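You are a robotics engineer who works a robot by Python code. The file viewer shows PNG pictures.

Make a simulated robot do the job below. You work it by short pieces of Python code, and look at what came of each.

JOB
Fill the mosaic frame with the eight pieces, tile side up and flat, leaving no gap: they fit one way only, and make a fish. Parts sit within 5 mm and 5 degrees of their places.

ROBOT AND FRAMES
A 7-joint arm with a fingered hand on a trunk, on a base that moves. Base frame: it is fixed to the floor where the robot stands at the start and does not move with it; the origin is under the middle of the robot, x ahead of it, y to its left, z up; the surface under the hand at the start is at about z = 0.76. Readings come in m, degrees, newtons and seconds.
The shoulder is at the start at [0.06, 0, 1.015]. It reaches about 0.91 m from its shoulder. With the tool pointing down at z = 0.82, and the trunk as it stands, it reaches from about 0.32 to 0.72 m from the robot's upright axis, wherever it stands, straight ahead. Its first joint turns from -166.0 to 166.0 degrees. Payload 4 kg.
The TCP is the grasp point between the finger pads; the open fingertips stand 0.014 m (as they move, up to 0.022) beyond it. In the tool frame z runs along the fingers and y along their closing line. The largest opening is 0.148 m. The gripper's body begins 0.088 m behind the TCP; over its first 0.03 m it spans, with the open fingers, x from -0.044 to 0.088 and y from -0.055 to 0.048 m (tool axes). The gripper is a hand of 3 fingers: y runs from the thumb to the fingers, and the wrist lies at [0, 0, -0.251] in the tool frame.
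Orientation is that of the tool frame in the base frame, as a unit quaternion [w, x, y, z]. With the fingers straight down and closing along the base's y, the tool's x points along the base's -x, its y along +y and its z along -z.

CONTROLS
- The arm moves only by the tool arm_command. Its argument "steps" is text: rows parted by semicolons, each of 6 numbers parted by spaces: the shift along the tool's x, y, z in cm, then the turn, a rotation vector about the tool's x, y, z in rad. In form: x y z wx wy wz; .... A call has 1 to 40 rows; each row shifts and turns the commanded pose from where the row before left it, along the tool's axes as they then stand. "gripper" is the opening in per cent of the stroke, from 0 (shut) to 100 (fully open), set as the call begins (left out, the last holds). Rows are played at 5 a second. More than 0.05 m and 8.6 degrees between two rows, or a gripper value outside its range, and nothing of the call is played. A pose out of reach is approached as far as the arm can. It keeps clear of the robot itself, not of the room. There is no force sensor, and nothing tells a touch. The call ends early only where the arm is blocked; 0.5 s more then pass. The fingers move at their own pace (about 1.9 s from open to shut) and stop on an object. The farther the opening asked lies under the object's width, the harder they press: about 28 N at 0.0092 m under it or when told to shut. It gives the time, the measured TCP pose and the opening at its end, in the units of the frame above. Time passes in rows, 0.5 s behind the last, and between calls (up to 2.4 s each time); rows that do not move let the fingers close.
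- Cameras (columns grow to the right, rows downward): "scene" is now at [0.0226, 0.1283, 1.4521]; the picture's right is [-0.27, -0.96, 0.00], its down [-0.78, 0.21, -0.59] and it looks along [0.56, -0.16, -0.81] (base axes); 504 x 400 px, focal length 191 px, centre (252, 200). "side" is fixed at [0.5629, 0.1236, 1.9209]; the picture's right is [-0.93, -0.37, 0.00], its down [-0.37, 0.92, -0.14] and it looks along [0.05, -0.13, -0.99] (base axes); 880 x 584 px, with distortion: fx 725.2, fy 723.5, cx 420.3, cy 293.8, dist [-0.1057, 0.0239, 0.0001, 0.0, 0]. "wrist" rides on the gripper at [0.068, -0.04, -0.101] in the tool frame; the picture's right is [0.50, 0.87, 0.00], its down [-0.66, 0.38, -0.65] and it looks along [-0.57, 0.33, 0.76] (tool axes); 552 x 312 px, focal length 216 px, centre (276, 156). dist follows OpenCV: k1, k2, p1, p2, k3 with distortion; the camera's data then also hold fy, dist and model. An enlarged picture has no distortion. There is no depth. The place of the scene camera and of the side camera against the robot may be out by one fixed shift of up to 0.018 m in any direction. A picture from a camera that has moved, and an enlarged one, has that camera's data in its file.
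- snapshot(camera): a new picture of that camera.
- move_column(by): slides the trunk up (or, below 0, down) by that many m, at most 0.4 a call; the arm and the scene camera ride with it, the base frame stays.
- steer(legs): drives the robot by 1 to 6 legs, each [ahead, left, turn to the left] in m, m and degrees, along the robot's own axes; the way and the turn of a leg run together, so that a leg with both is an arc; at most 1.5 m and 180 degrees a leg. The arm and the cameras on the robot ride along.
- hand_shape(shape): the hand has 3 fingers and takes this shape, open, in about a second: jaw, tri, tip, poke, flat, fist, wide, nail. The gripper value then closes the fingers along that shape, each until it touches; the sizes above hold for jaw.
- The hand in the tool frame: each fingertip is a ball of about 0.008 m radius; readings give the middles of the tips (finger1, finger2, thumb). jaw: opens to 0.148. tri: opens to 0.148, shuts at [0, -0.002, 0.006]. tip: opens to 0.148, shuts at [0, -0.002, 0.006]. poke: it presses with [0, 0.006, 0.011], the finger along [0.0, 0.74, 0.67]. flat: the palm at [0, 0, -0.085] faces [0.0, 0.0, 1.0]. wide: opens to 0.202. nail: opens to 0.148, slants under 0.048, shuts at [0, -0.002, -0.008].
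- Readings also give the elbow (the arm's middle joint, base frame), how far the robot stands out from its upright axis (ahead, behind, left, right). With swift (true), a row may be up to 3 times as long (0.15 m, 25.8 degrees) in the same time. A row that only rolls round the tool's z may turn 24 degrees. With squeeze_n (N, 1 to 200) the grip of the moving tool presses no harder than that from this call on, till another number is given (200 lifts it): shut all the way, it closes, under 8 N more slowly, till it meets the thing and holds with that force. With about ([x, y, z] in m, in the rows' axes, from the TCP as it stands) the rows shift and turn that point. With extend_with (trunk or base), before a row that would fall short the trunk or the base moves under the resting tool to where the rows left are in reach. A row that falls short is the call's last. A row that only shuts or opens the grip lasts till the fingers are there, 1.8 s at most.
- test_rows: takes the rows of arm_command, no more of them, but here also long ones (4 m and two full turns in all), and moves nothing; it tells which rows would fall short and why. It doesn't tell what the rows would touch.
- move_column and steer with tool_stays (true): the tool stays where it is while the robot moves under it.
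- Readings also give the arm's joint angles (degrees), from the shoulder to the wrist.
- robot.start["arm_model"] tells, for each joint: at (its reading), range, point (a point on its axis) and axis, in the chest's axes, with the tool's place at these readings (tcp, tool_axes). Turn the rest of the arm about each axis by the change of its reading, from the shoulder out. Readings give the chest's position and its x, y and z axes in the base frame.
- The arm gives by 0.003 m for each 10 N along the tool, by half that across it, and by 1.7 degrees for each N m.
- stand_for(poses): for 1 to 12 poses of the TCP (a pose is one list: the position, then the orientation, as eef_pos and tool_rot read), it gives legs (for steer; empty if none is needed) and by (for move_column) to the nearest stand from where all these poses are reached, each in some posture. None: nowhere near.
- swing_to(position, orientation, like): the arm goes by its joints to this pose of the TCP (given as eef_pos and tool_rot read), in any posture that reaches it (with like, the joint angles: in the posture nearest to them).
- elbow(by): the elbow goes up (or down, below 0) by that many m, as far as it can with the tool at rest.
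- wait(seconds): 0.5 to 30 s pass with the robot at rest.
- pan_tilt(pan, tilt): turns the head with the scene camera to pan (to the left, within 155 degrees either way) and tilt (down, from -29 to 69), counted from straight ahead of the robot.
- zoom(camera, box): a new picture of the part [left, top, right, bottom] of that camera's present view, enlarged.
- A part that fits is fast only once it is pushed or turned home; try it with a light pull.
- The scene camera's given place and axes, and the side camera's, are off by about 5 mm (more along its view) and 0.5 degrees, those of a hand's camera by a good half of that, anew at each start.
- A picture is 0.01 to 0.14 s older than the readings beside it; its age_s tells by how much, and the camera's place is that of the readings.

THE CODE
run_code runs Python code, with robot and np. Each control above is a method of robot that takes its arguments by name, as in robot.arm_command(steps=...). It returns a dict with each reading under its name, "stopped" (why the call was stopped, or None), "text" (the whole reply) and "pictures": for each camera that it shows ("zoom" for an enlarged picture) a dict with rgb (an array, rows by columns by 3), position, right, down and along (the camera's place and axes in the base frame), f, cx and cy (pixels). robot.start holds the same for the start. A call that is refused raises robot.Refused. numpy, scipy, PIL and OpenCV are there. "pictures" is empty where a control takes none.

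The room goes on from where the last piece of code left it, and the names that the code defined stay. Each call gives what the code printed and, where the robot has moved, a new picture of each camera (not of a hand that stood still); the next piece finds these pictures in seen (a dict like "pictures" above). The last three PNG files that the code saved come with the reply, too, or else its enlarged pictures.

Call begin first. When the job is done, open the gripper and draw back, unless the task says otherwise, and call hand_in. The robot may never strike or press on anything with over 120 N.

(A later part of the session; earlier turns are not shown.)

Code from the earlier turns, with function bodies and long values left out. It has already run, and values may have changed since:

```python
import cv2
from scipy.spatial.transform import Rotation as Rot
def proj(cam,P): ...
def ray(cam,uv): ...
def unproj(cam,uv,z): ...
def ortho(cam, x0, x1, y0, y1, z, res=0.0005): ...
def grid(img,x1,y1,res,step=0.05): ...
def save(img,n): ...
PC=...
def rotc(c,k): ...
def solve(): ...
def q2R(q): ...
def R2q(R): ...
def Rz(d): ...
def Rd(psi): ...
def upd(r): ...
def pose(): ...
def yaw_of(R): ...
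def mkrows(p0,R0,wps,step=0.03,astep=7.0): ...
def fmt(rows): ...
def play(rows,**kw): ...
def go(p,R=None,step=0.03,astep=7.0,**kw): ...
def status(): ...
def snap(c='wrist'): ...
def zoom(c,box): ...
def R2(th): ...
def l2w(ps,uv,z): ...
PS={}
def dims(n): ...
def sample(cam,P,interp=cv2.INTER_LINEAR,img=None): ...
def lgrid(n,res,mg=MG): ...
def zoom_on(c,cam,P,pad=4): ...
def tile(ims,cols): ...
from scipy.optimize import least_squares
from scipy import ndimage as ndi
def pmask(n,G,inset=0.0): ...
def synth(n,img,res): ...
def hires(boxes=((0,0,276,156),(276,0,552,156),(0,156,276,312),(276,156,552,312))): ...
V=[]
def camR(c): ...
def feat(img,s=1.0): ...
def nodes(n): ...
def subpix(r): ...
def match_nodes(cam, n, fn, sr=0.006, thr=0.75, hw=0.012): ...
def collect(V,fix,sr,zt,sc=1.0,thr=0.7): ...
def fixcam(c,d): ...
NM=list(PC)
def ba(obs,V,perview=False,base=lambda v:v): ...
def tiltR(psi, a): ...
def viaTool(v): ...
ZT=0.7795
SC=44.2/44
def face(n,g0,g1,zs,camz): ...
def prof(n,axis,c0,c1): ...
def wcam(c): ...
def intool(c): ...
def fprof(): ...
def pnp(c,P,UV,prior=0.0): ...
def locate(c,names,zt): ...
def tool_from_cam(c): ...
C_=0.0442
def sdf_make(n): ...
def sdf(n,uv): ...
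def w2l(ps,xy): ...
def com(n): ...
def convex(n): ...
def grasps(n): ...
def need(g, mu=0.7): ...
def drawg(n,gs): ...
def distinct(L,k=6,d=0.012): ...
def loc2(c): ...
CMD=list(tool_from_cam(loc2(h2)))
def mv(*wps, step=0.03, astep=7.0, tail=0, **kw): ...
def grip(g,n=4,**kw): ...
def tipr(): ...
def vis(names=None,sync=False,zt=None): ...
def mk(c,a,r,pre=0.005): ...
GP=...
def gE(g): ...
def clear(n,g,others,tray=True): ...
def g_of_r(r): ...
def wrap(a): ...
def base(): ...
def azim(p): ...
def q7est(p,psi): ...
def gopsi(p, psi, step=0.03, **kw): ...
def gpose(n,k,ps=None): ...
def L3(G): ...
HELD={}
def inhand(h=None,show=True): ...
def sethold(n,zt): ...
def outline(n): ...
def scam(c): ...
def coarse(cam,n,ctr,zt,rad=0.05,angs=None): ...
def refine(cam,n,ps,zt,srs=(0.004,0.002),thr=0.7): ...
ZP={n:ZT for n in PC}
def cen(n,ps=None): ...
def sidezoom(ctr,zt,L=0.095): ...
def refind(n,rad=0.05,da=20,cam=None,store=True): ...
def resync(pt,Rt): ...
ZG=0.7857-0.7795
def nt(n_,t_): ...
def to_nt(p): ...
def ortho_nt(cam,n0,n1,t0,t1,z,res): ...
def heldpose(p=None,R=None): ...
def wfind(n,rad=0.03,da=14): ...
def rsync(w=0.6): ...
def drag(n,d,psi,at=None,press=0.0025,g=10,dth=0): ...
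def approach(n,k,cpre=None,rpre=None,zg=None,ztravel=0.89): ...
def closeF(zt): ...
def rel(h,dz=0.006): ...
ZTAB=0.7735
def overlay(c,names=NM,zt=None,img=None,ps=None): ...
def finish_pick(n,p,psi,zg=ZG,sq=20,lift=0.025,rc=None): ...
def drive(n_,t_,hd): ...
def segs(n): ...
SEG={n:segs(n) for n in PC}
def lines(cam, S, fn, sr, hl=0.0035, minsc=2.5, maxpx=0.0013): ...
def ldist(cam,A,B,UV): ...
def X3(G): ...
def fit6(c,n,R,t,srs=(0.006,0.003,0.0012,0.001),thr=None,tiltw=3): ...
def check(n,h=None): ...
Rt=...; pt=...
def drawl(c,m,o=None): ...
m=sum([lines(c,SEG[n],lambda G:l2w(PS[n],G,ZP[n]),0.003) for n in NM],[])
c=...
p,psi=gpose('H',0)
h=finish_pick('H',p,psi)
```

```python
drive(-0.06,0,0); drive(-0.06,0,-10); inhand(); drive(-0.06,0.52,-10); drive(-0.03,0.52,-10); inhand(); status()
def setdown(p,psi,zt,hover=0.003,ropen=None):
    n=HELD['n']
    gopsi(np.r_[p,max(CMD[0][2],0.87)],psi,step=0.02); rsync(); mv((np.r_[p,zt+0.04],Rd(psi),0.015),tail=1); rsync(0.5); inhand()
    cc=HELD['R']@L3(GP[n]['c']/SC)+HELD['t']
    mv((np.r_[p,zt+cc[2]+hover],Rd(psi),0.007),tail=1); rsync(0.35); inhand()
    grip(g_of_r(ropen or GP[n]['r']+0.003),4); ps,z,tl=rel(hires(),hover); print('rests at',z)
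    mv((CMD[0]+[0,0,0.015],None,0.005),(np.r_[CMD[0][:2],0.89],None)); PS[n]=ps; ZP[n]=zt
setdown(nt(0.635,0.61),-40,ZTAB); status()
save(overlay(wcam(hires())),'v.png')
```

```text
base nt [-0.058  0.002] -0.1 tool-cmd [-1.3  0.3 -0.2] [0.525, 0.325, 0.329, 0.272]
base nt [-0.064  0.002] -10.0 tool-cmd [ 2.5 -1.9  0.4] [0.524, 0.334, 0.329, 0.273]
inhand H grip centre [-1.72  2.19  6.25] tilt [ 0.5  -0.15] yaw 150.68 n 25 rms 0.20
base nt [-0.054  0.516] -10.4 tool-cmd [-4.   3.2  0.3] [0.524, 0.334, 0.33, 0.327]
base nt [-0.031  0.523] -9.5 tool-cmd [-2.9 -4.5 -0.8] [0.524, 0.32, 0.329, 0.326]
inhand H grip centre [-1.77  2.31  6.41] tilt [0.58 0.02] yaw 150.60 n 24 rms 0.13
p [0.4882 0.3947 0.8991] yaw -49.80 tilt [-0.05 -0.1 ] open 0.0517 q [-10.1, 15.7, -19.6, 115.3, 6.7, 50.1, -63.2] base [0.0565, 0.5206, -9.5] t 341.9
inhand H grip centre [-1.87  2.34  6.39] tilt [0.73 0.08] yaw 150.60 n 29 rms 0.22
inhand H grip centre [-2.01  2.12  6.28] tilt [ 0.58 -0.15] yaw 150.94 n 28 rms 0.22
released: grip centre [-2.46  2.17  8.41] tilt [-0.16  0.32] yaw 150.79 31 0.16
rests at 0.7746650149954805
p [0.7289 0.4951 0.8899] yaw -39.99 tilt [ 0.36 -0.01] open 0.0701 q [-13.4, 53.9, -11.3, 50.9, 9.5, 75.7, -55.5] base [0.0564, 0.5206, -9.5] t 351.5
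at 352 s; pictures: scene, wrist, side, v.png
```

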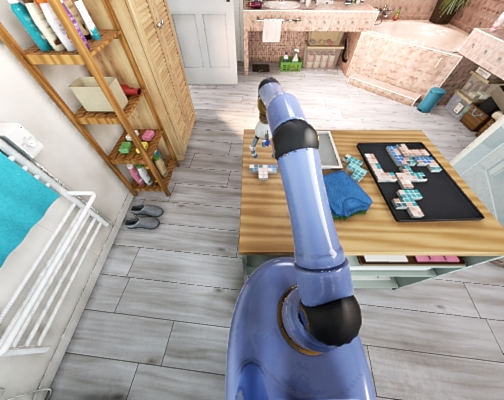

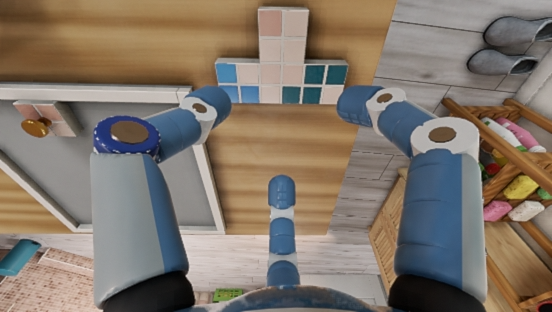

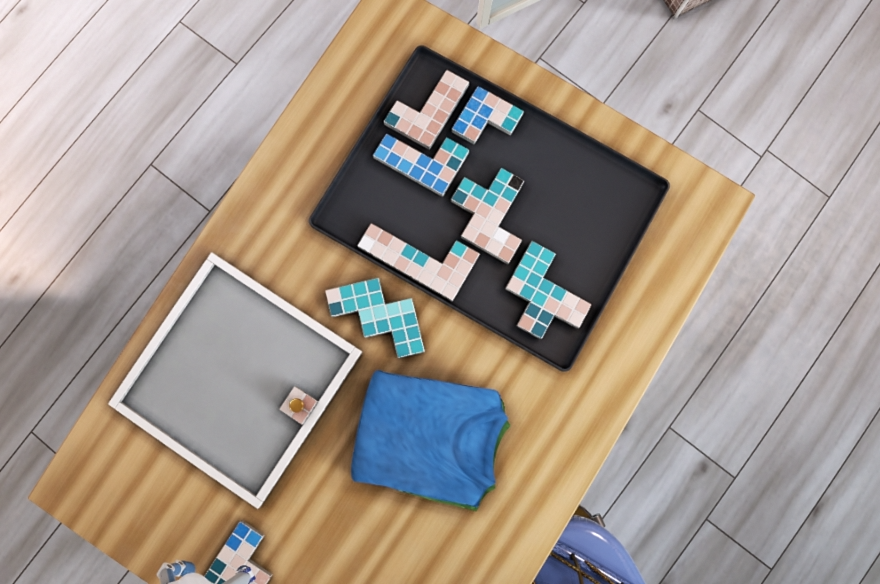

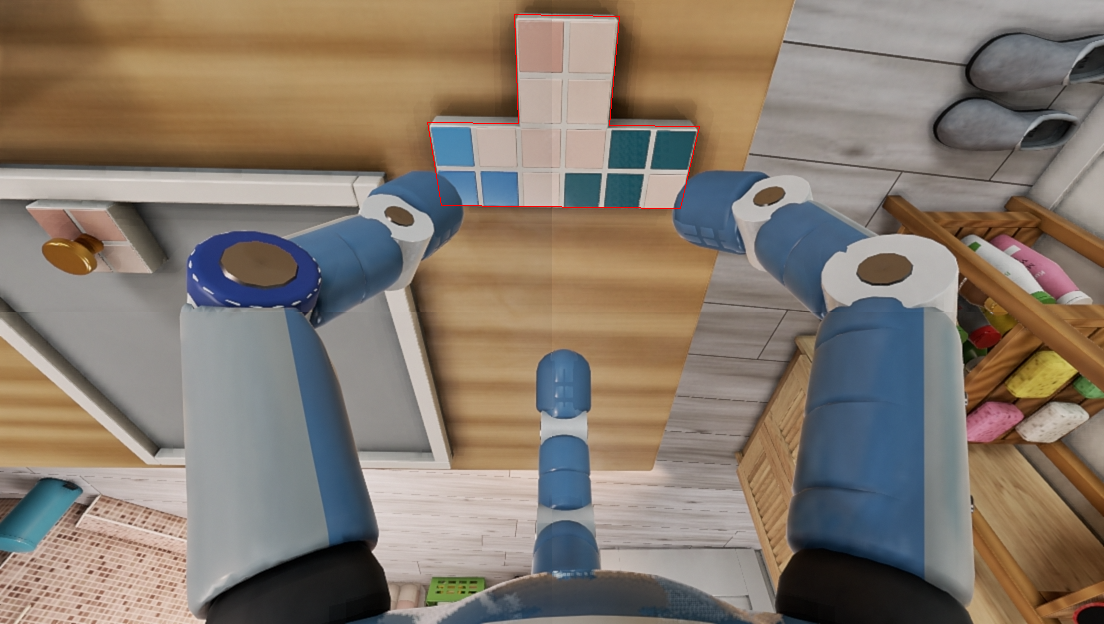

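```python
gopsi(np.r_[nt(0.40,0.45),0.92],-60); rsync()
cams=[]
for pan,tilt in [(35,45),(80,50)]:
    upd(robot.pan_tilt(pan=pan,tilt=tilt)); cams.append(zoom('scene',[100,60,420,340]))
wide=snap('scene')
fl=ortho_nt(wide,-0.6,2.4,0.3,2.1,0,0.003)
for c in cams[::-1]:
    o=ortho_nt(c,-0.6,2.4,0.3,2.1,0,0.003); m=o.sum(-1)>0; fl[m]=o[m]
cv2.rectangle(fl,(int((2.1-.71)/.003),int((2.4-.978)/.003)),(700,int((2.4-.228)/.003)),(255,0,0))
upd(robot.pan_tilt(pan=0,tilt=55))
drive(-0.08,0.52,-10); drive(-0.08,0.0,-10)
sd=scam(snap('side'))
b=ortho_nt(sd,-0.5,0.4,-0.45,0.45,0.12,0.001); bb=to_nt(base()); cv2.circle(b,(int((0.45-bb[1])/.001),int((0.4-bb[0])/.001)),4,(255,0,0),-1)
save(grid(b,0.4,0.45,0.001),'o.png'); save(grid(fl,2.4,2.1,0.003,0.2),'floor.png')
```

```text
base nt [-0.084  0.521] -10.6 tool-cmd [ 4.2  3.2 -0.4] [0.508, 0.338, 0.329, 0.327]
base nt [-0.076  0.001] -10.1 tool-cmd [2.8 0.5 0.4] [0.508, 0.338, 0.329, 0.286]
at 363 s; pictures: scene, wrist, side, o.png, floor.png
```

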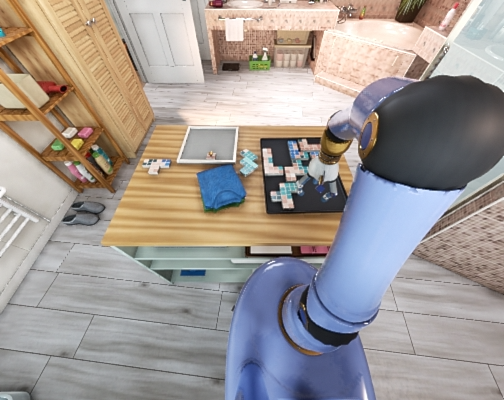

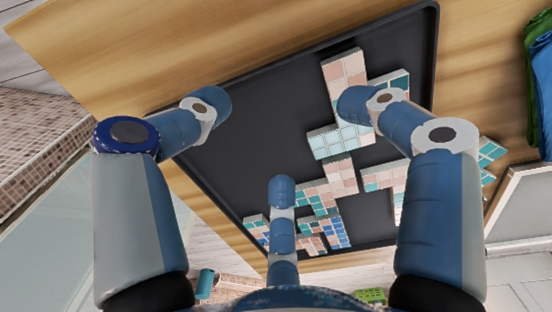

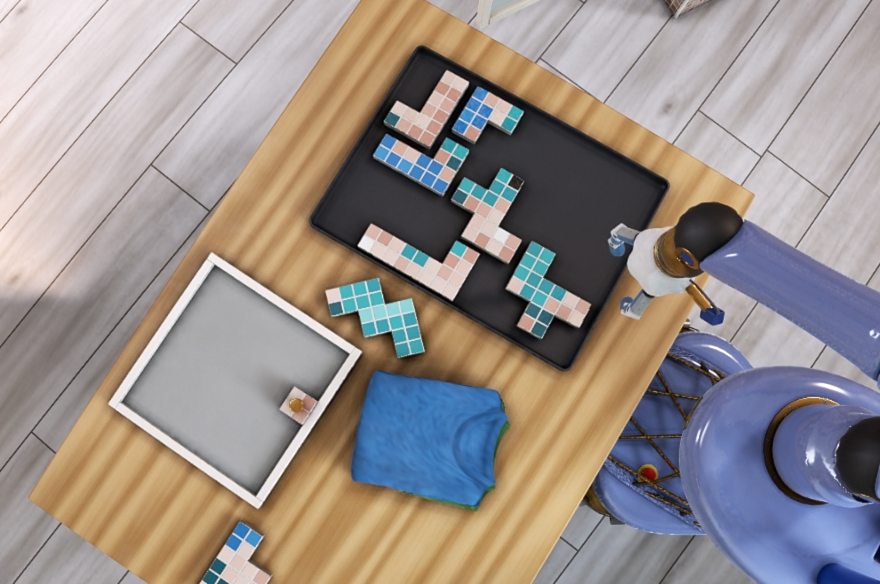

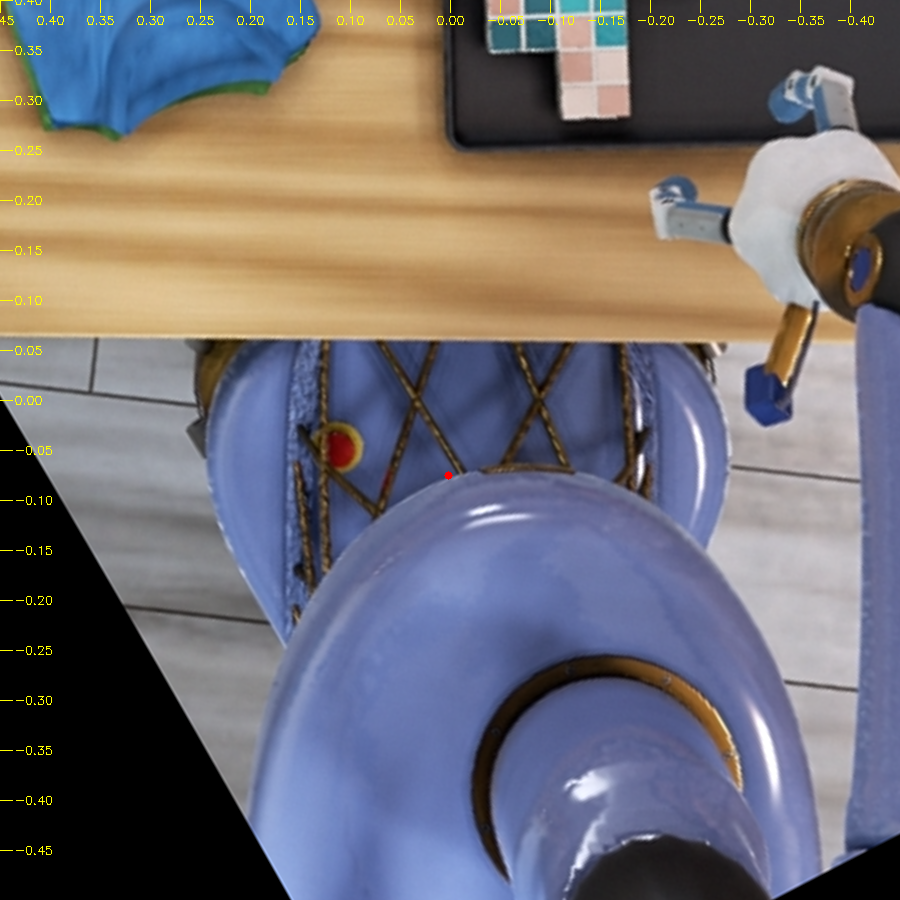

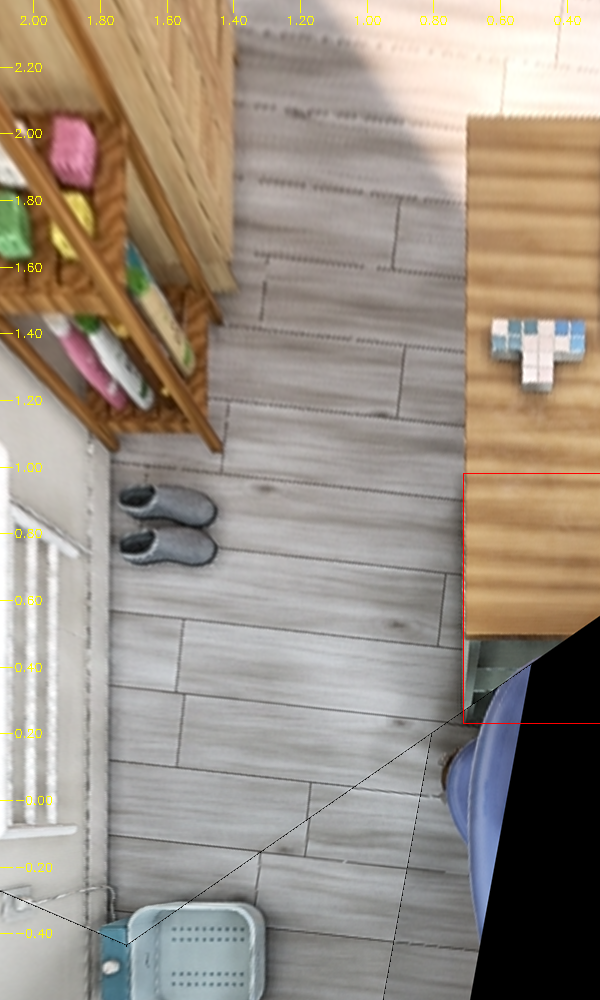

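```python
refind('G',0.03,8)
p,psi,h=approach('G',0); h=finish_pick('G',p,psi); save(h['rgb'],'v.png')
mv((np.r_[CMD[0][:2],0.90],None,0.015)); gopsi(np.r_[nt(0.40,0.0),0.90],-100,step=0.02); rsync(); inhand(); status()
```

```text
G score 0.88 nodes 9 rms 0.02 centre [440.6 -82.2] ang -7.43 moved [-0.  0.] 0.01
check G k 46 rms 0.13 tool-cmd [-0.7  -0.88  0.02] yaw -0.03 tilt [0.25 0.06]
(array([44.6, 44.2, 45. ]), array([5.7, 5.9, 5.5])) [-5.3, 33.5, -5.7, 106.0, 4.8, 40.7, -95.8]
check G k 48 rms 0.13 tool-cmd [ 0.53  0.51 -0.21] yaw -0.07 tilt [0.16 0.14]
inhand G grip centre [ 0.47 -0.59  5.98] tilt [-0.14  0.16] yaw 179.93 n 48 rms 0.13
(array([32.4, 30.8, 37. ]), array([4.4, 5.1, 4.9]))
inhand G grip centre [ 0.24 -0.61  4.97] tilt [-0.71  0.09] yaw 179.96 n 46 rms 0.15
(array([30.9, 29.5, 37.5]), array([5.3, 4.8, 5.4]))
inhand G grip centre [ 0.51 -1.76  5.02] tilt [-0.7  -0.09] yaw 179.49 n 46 rms 0.13
inhand G grip centre [ 0.08 -2.29  5.05] tilt [-0.94 -0.15] yaw -179.82 n 47 rms 0.18
p [ 0.3937 -0.0683  0.9013] yaw -99.82 tilt [0.18 0.15] open 0.0553 q [-22.6, 19.6, -26.2, 110.6, 11.1, 52.1, -9.6] base [-0.0747, 0.0142, -10.1] t 381.0
at 381 s; pictures: scene, wrist, side, v.png
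```

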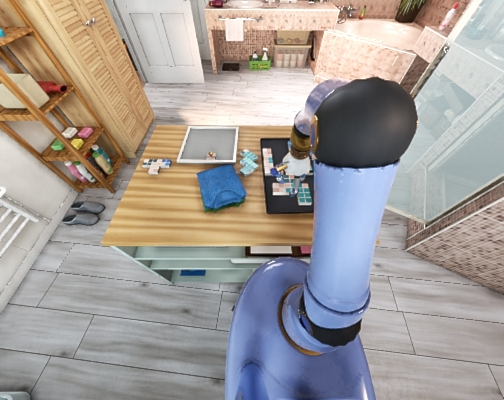

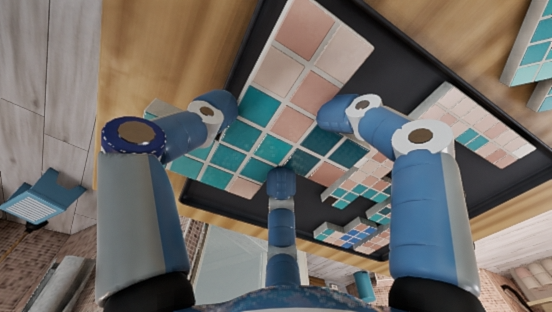

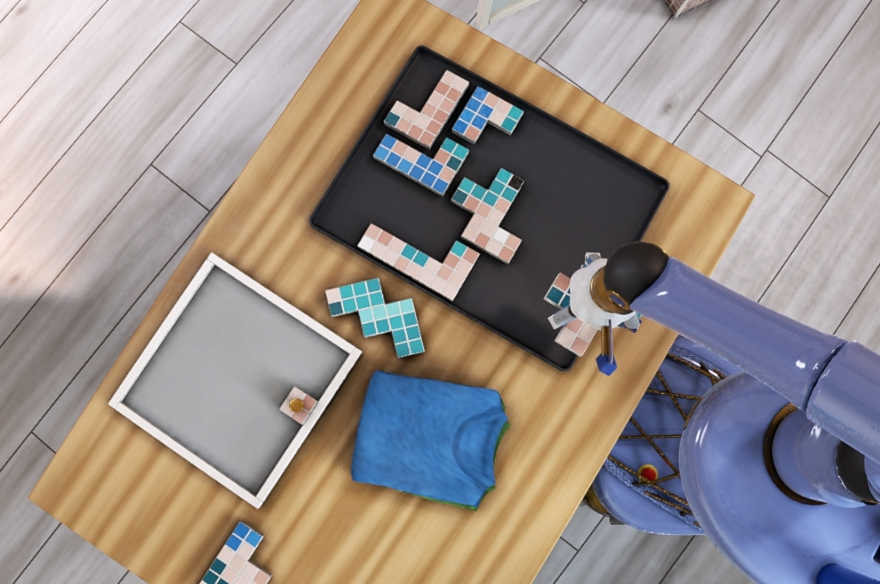

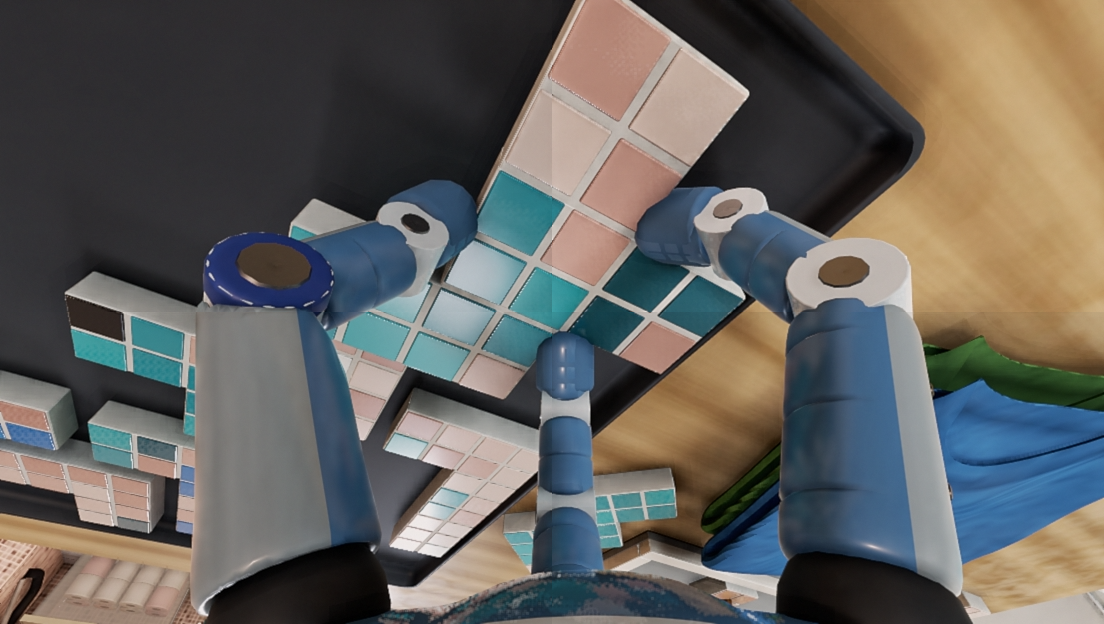

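```python
def drive_stay(n_,t_,hd):
    b0=base(); d=R2(-np.radians(b0[2]))@(nt(n_,t_)-b0[:2]); dth=wrap(hd-b0[2])
    r=upd(robot.steer(legs=[[float(d[0]),float(d[1]),float(dth)]],tool_stays=True)); b1=base()
    print('base nt',to_nt(b1).round(3),b1[2],'tool-cmd',((pose()[0]-CMD[0])*1000).round(1),r['stands out'],r['joint angles']); CMD[0]=pose()[0]; rsync(1.0)
    if r.get('stopped'): raise RuntimeError(r['text'])
drive(-0.16,0.0,-10); drive(-0.16,0.58,-10)
drive_stay(*to_nt(base()),-100); inhand()
drive_stay(-0.15,0.85,-100)
drive_stay(0.0,1.02,-100); h=inhand(); status()
upd(robot.pan_tilt(pan=100,tilt=60)); c1=snap('scene')
save(c1['rgb'],'v.png')
```

```text
base nt [-0.159 -0.005] -10.1 tool-cmd [0.3 5.6 0.2] [0.524, 0.318, 0.329, 0.282]
base nt [-0.156  0.583] -10.0 tool-cmd [-5.5  0.8 -0.7] [0.523, 0.318, 0.329, 0.276]
base nt [-0.159  0.586] -100.1 tool-cmd [-0.8  1.6  0.7] [0.261, 0.349, 0.525, 0.292] [-89.0, 27.9, 11.5, 95.3, -6.1, 57.4, 11.8]
inhand G grip centre [-0.1  -3.25  4.92] tilt [-0.79 -0.57] yaw -179.78 n 47 rms 0.11
base nt [-0.154  0.848] -99.8 tool-cmd [ 0.2  0.2 -0.3] [0.326, 0.329, 0.52, 0.288] [-60.9, 32.6, 8.4, 87.3, -5.0, 60.6, -20.3]
base nt [0.003 1.02 ] -99.9 tool-cmd [-1.2 -2.9 -1.2] [0.497, 0.354, 0.372, 0.29] [-36.1, 29.1, 5.8, 93.0, -3.2, 58.3, -47.9]
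inhand G grip centre [-0.15 -3.19  4.97] tilt [-0.85 -0.58] yaw -179.81 n 45 rms 0.12
p [0.4074 0.5222 0.8997] yaw -99.41 tilt [0.1  0.24] open 0.056 q [-36.1, 29.1, 5.8, 93.0, -3.2, 58.3, -47.9] base [0.1734, 1.0047, -99.9] t 410.6
at 413 s; pictures: scene, wrist, side, v.png
```

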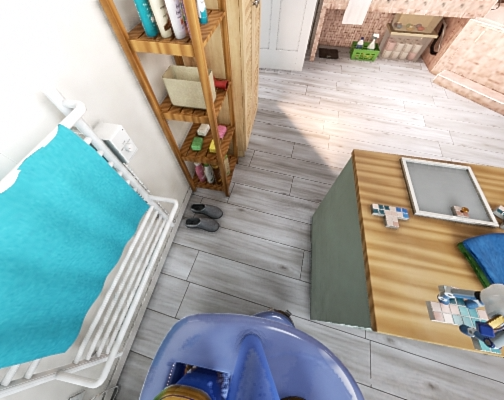

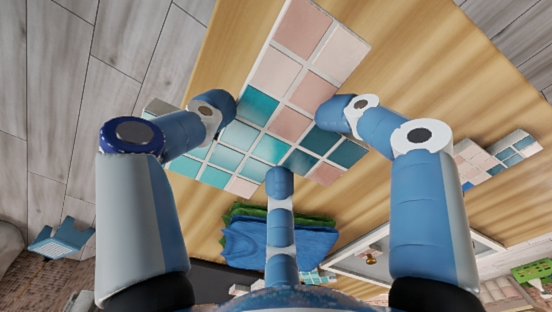

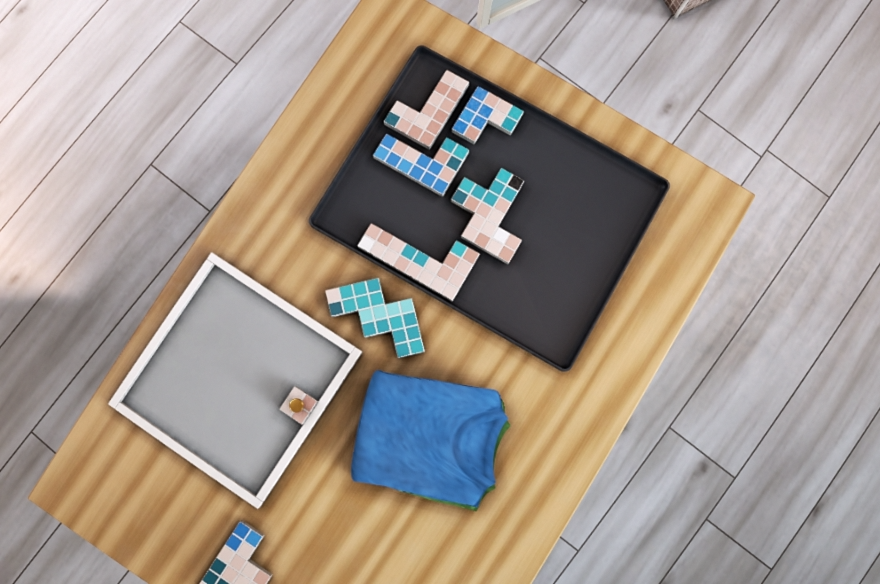

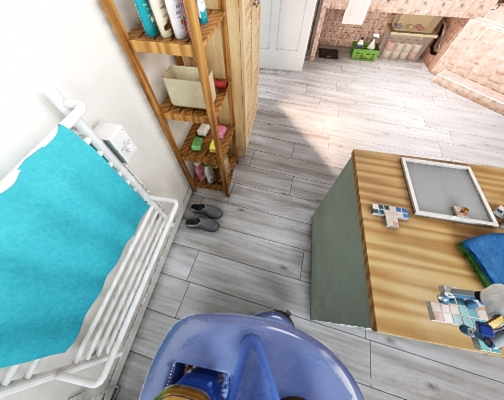

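```python
fl=ortho_nt(c1,-0.2,2.2,0.4,2.0,0,0.003)
for t_ in (1.025-0.26,1.025+0.354): cv2.line(fl,(int((2.0-t_)/.003),0),(int((2.0-t_)/.003),800),(255,0,0))
save(grid(fl,2.2,2.0,0.003,0.2),'floor.png')
drive(0.25,1.025,-100); drive(0.55,1.025,-100); inhand(); status()
save(snap('scene')['rgb'],'v.png')
```

```text
base nt [0.248 1.022] -100.0 tool-cmd [2.  3.1 1.2] [0.497, 0.353, 0.372, 0.284]
base nt [0.548 1.022] -100.2 tool-cmd [ 8.5  3.7 -0.5] [0.497, 0.354, 0.372, 0.278]
inhand G grip centre [-0.12 -3.21  4.93] tilt [-0.94 -0.53] yaw -179.82 n 47 rms 0.17
p [0.9521 0.4381 0.8998] yaw -99.41 tilt [0.1  0.24] open 0.056 q [-36.1, 29.1, 5.8, 93.0, -3.2, 58.3, -47.9] base [0.711, 0.9166, -100.2] t 417.8
at 418 s; pictures: scene, wrist, side, floor.png, v.png
```

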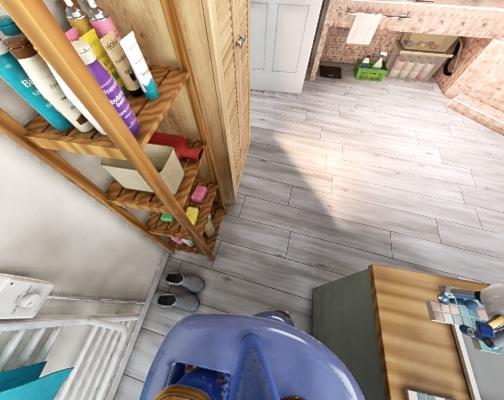

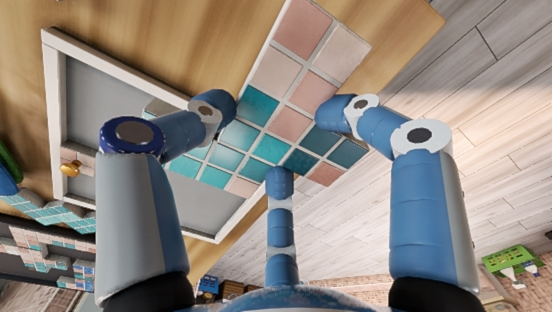

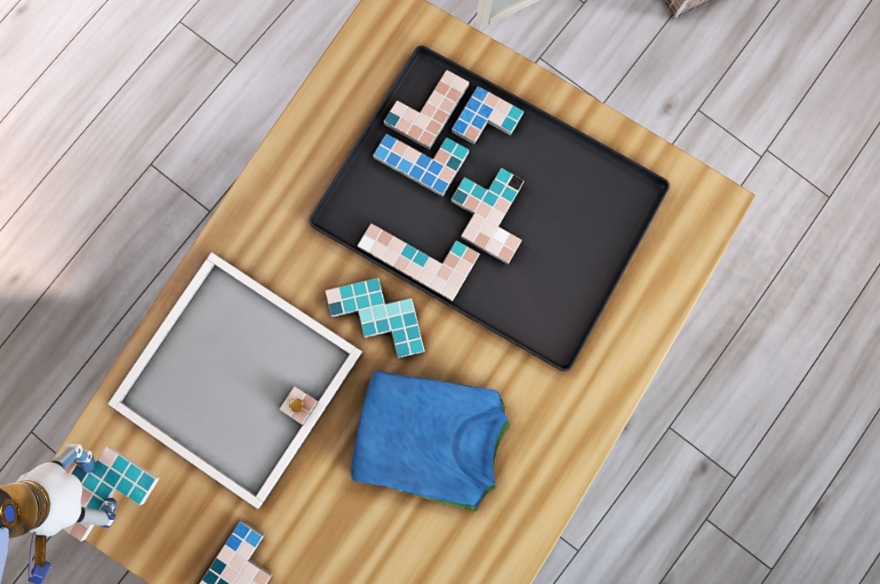

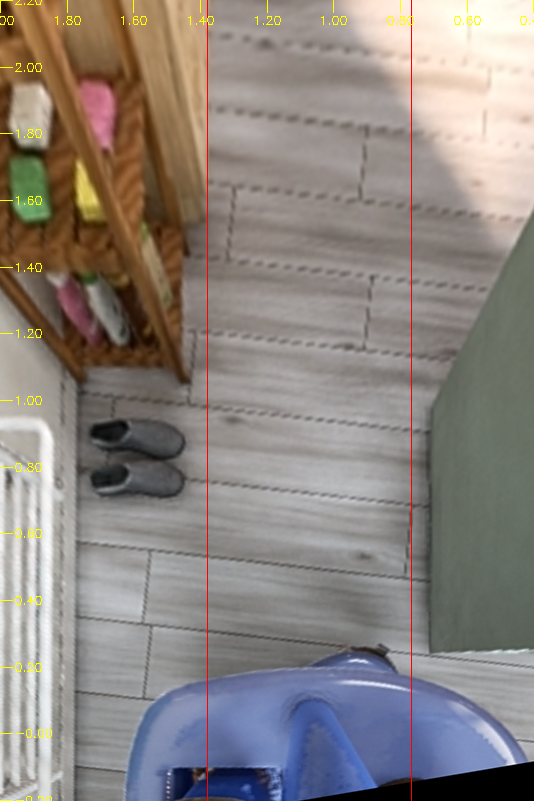

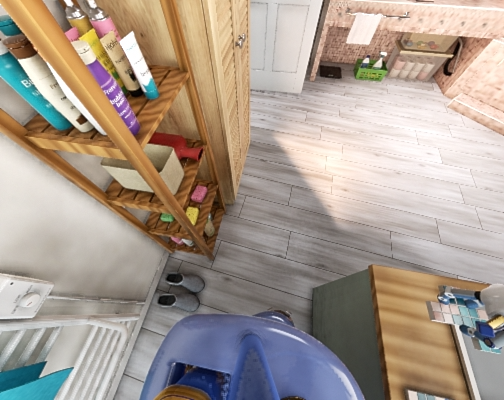

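```python
rsync(1.0)
setdown(nt(0.85,0.615),-100,ZTAB); status(); h=wcam(hires()); save(overlay(h),'v.png')
gopsi(np.r_[nt(0.55,0.60),0.95],-160); rsync(); status()
drive(0.85,1.025,-100); drive(1.22,1.02,-100)
c1=snap('scene'); save(c1['rgb'],'v2.png')
```

```text
inhand G grip centre [-0.14 -3.21  4.94] tilt [-0.97 -0.58] yaw -179.86 n 47 rms 0.17
inhand G grip centre [-0.12 -3.22  4.88] tilt [-0.83 -0.4 ] yaw -179.89 n 47 rms 0.19
released: grip centre [-0.03 -3.29  5.93] tilt [-0.37  0.2 ] yaw -179.87 47 0.16
rests at 0.7756858043163207
p [0.9411 0.4656 0.89  ] yaw -99.82 tilt [-0.03 -0.32] open 0.071 q [-35.4, 25.6, 7.2, 100.9, -4.0, 53.5, -45.9] base [0.7107, 0.9166, -100.2] t 425.5
p [0.6424 0.4985 0.9499] yaw -160.08 tilt [-0.09 -0.13] open 0.071 q [-11.9, 6.5, -12.4, 116.3, 1.7, 57.2, -31.2] base [0.7107, 0.9166, -100.2] t 428.1
base nt [0.851 1.024] -99.6 tool-cmd [-4.5  1.2  0.1] [0.498, 0.353, 0.328, 0.28]
base nt [1.217 1.024] -99.9 tool-cmd [-1.3 -3.2  0.2] [0.497, 0.353, 0.282, 0.317]
at 433 s; pictures: scene, wrist, side, v.png, v2.png
```

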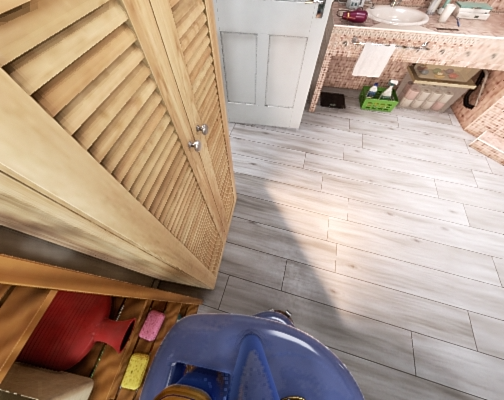

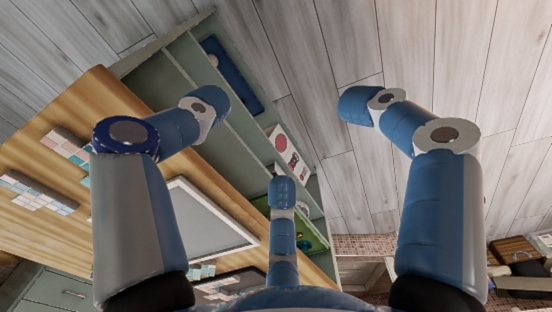

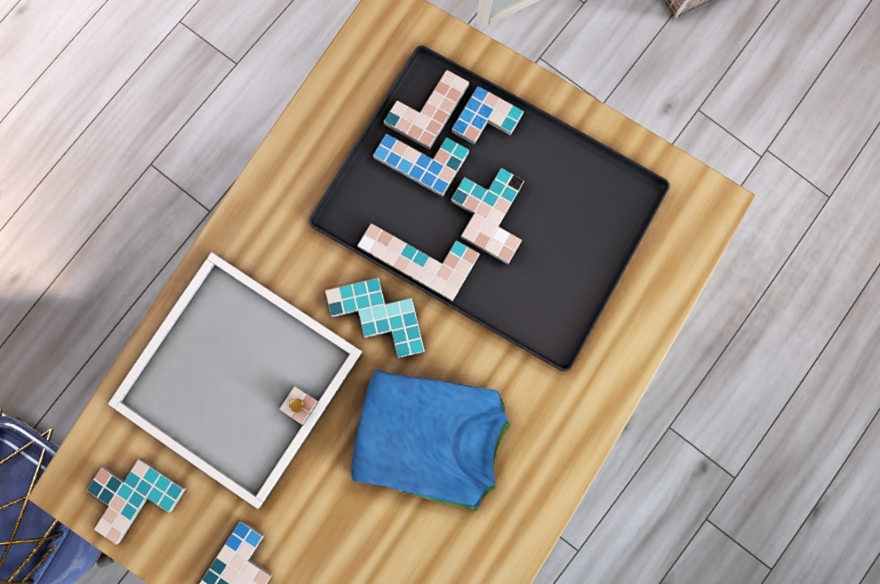

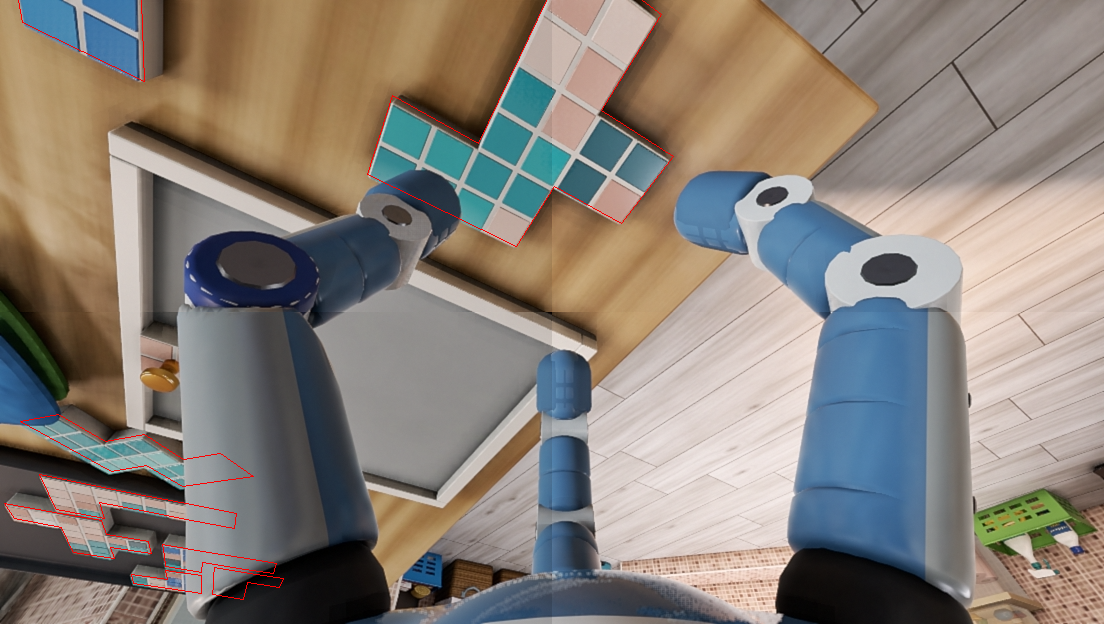

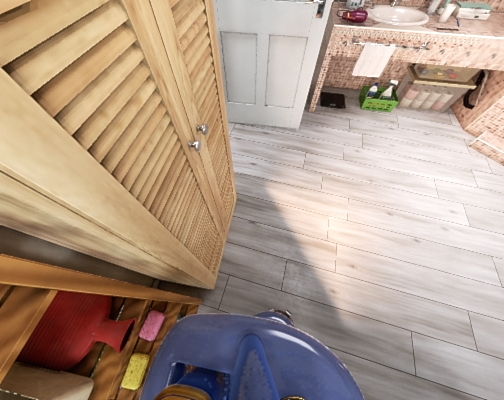

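```python
drive(1.30,0.99,-100); drive(1.42,0.85,-100); drive(1.42,0.30,-100); drive(1.42,0.30,170)
upd(robot.pan_tilt(pan=0,tilt=60)); c1=snap('scene')
sd=scam(snap('side'))
b=ortho_nt(sd,0.9,1.8,-0.15,0.75,0.12,0.001); bb=to_nt(base()); cv2.circle(b,(int((0.75-bb[1])/.001),int((1.8-bb[0])/.001)),4,(255,0,0),-1)
save(grid(b,1.8,0.75,0.001),'o.png'); save(zoom('scene',[60,100,440,400])['rgb'],'v.png'); status()
```

```text
base nt [1.304 0.988] -100.1 tool-cmd [-0.6  0.5 -0.1] [0.498, 0.348, 0.317, 0.301]
base nt [1.419 0.854] -99.9 tool-cmd [-2.  -3.8 -0.1] [0.498, 0.338, 0.298, 0.293]
base nt [1.413 0.296] -100.0 tool-cmd [4.1 2.5 0. ] [0.498, 0.353, 0.296, 0.294]
base nt [1.427 0.297] 170.2 tool-cmd [-1.5  3.5  0.5] [0.497, 0.312, 0.289, 0.328]
p [1.0342 0.1264 0.9502] yaw 110.20 tilt [0.04 0.25] open 0.071 q [-12.0, 6.7, -12.3, 116.2, 1.5, 57.3, -31.0] base [1.4566, 0.0553, 170.2] t 447.1
at 447 s; pictures: scene, wrist, side, o.png, v.png
```

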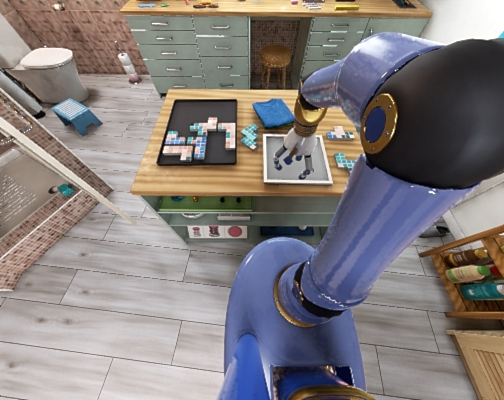

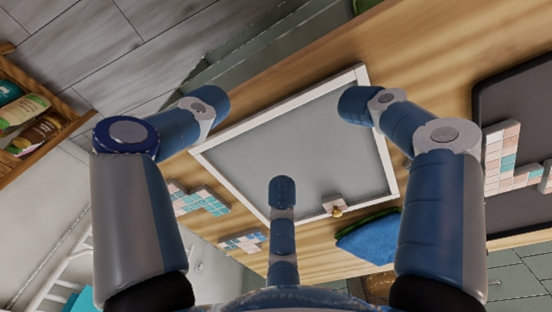

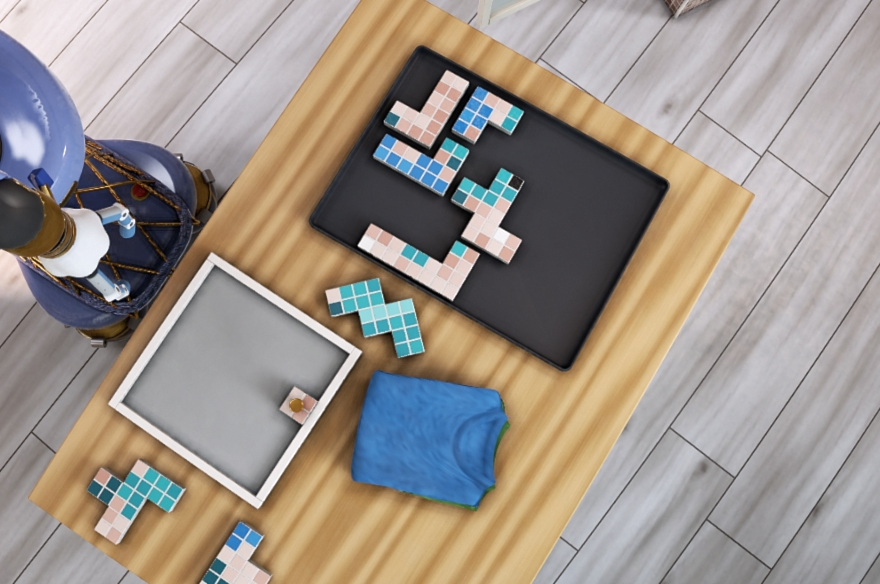

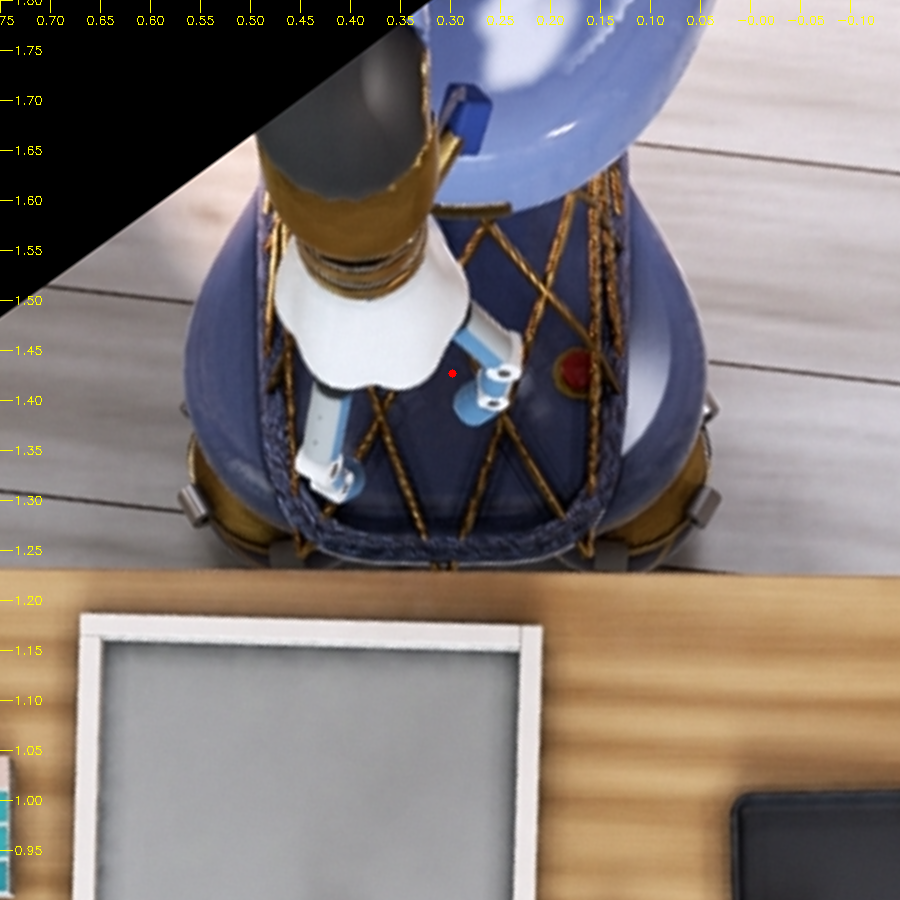

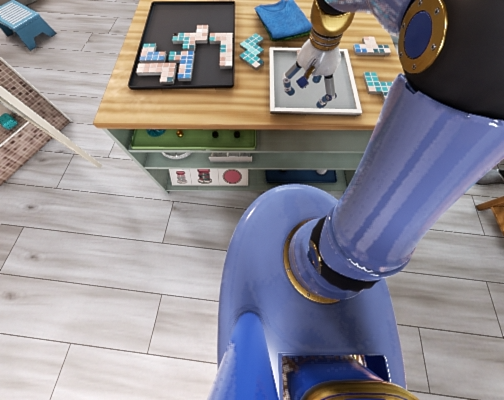

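```python
drive(1.27,0.20,170); rsync(1.0)
FV=[]
for (n_,t_,z),psi in [((0.80,0.36,0.90),110),((0.76,0.36,0.86),50),((0.80,0.40,0.87),-10),((0.84,0.36,0.87),-60),((0.80,0.32,0.87),170),((0.82,0.34,0.88),215)]:
    gopsi(np.r_[nt(n_,t_),z],psi,tail=2); rsync(); status(); FV.append(hires())
gopsi(np.r_[nt(0.86,0.0),0.92],110); rsync()
FS=scam(zoom('side',[100,245,370,515]))
save(tile([v['rgb'][::2,::2] for v in FV],2),'v.png')
```

```text
base nt [1.269 0.203] 170.4 tool-cmd [-0.8  1.5  0.6] [0.497, 0.325, 0.329, 0.266]
p [0.8479 0.222  0.9015] yaw 110.11 tilt [-0.03  0.16] open 0.071 q [6.6, 22.2, -17.5, 105.3, 8.1, 53.7, -57.7] base [1.285, -0.0115, 170.4] t 450.6
p [0.8095 0.2277 0.8585] yaw 49.80 tilt [ 0.35 -0.22] open 0.071 q [-1.3, 33.4, -27.4, 98.5, 18.5, 53.1, -3.4] base [1.2849, -0.0114, 170.4] t 452.9
p [0.8561 0.262  0.8693] yaw -9.98 tilt [-0.24 -0.09] open 0.071 q [-7.3, 32.9, -43.4, 103.9, 27.7, 54.1, 41.9] base [1.2849, -0.0114, 170.4] t 455.2
p [0.8888 0.2148 0.8707] yaw -60.00 tilt [0. 0.] open 0.071 q [-24.5, 31.0, -59.0, 115.5, 33.8, 52.6, 87.4] base [1.2849, -0.0114, 170.4] t 457.3
p [0.8412 0.182  0.8694] yaw 169.90 tilt [ 0.11 -0.01] open 0.071 q [11.8, 22.4, -4.9, 109.9, 2.4, 47.9, -107.8] base [1.2849, -0.0114, 170.4] t 464.6
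p [0.8658 0.1982 0.8811] yaw -145.09 tilt [-0.03  0.11] open 0.071 q [20.9, 19.3, 1.9, 112.3, -0.9, 48.3, -153.3] base [1.2849, -0.0114, 170.4] t 466.5
at 470 s; pictures: scene, wrist, side, v.png
```

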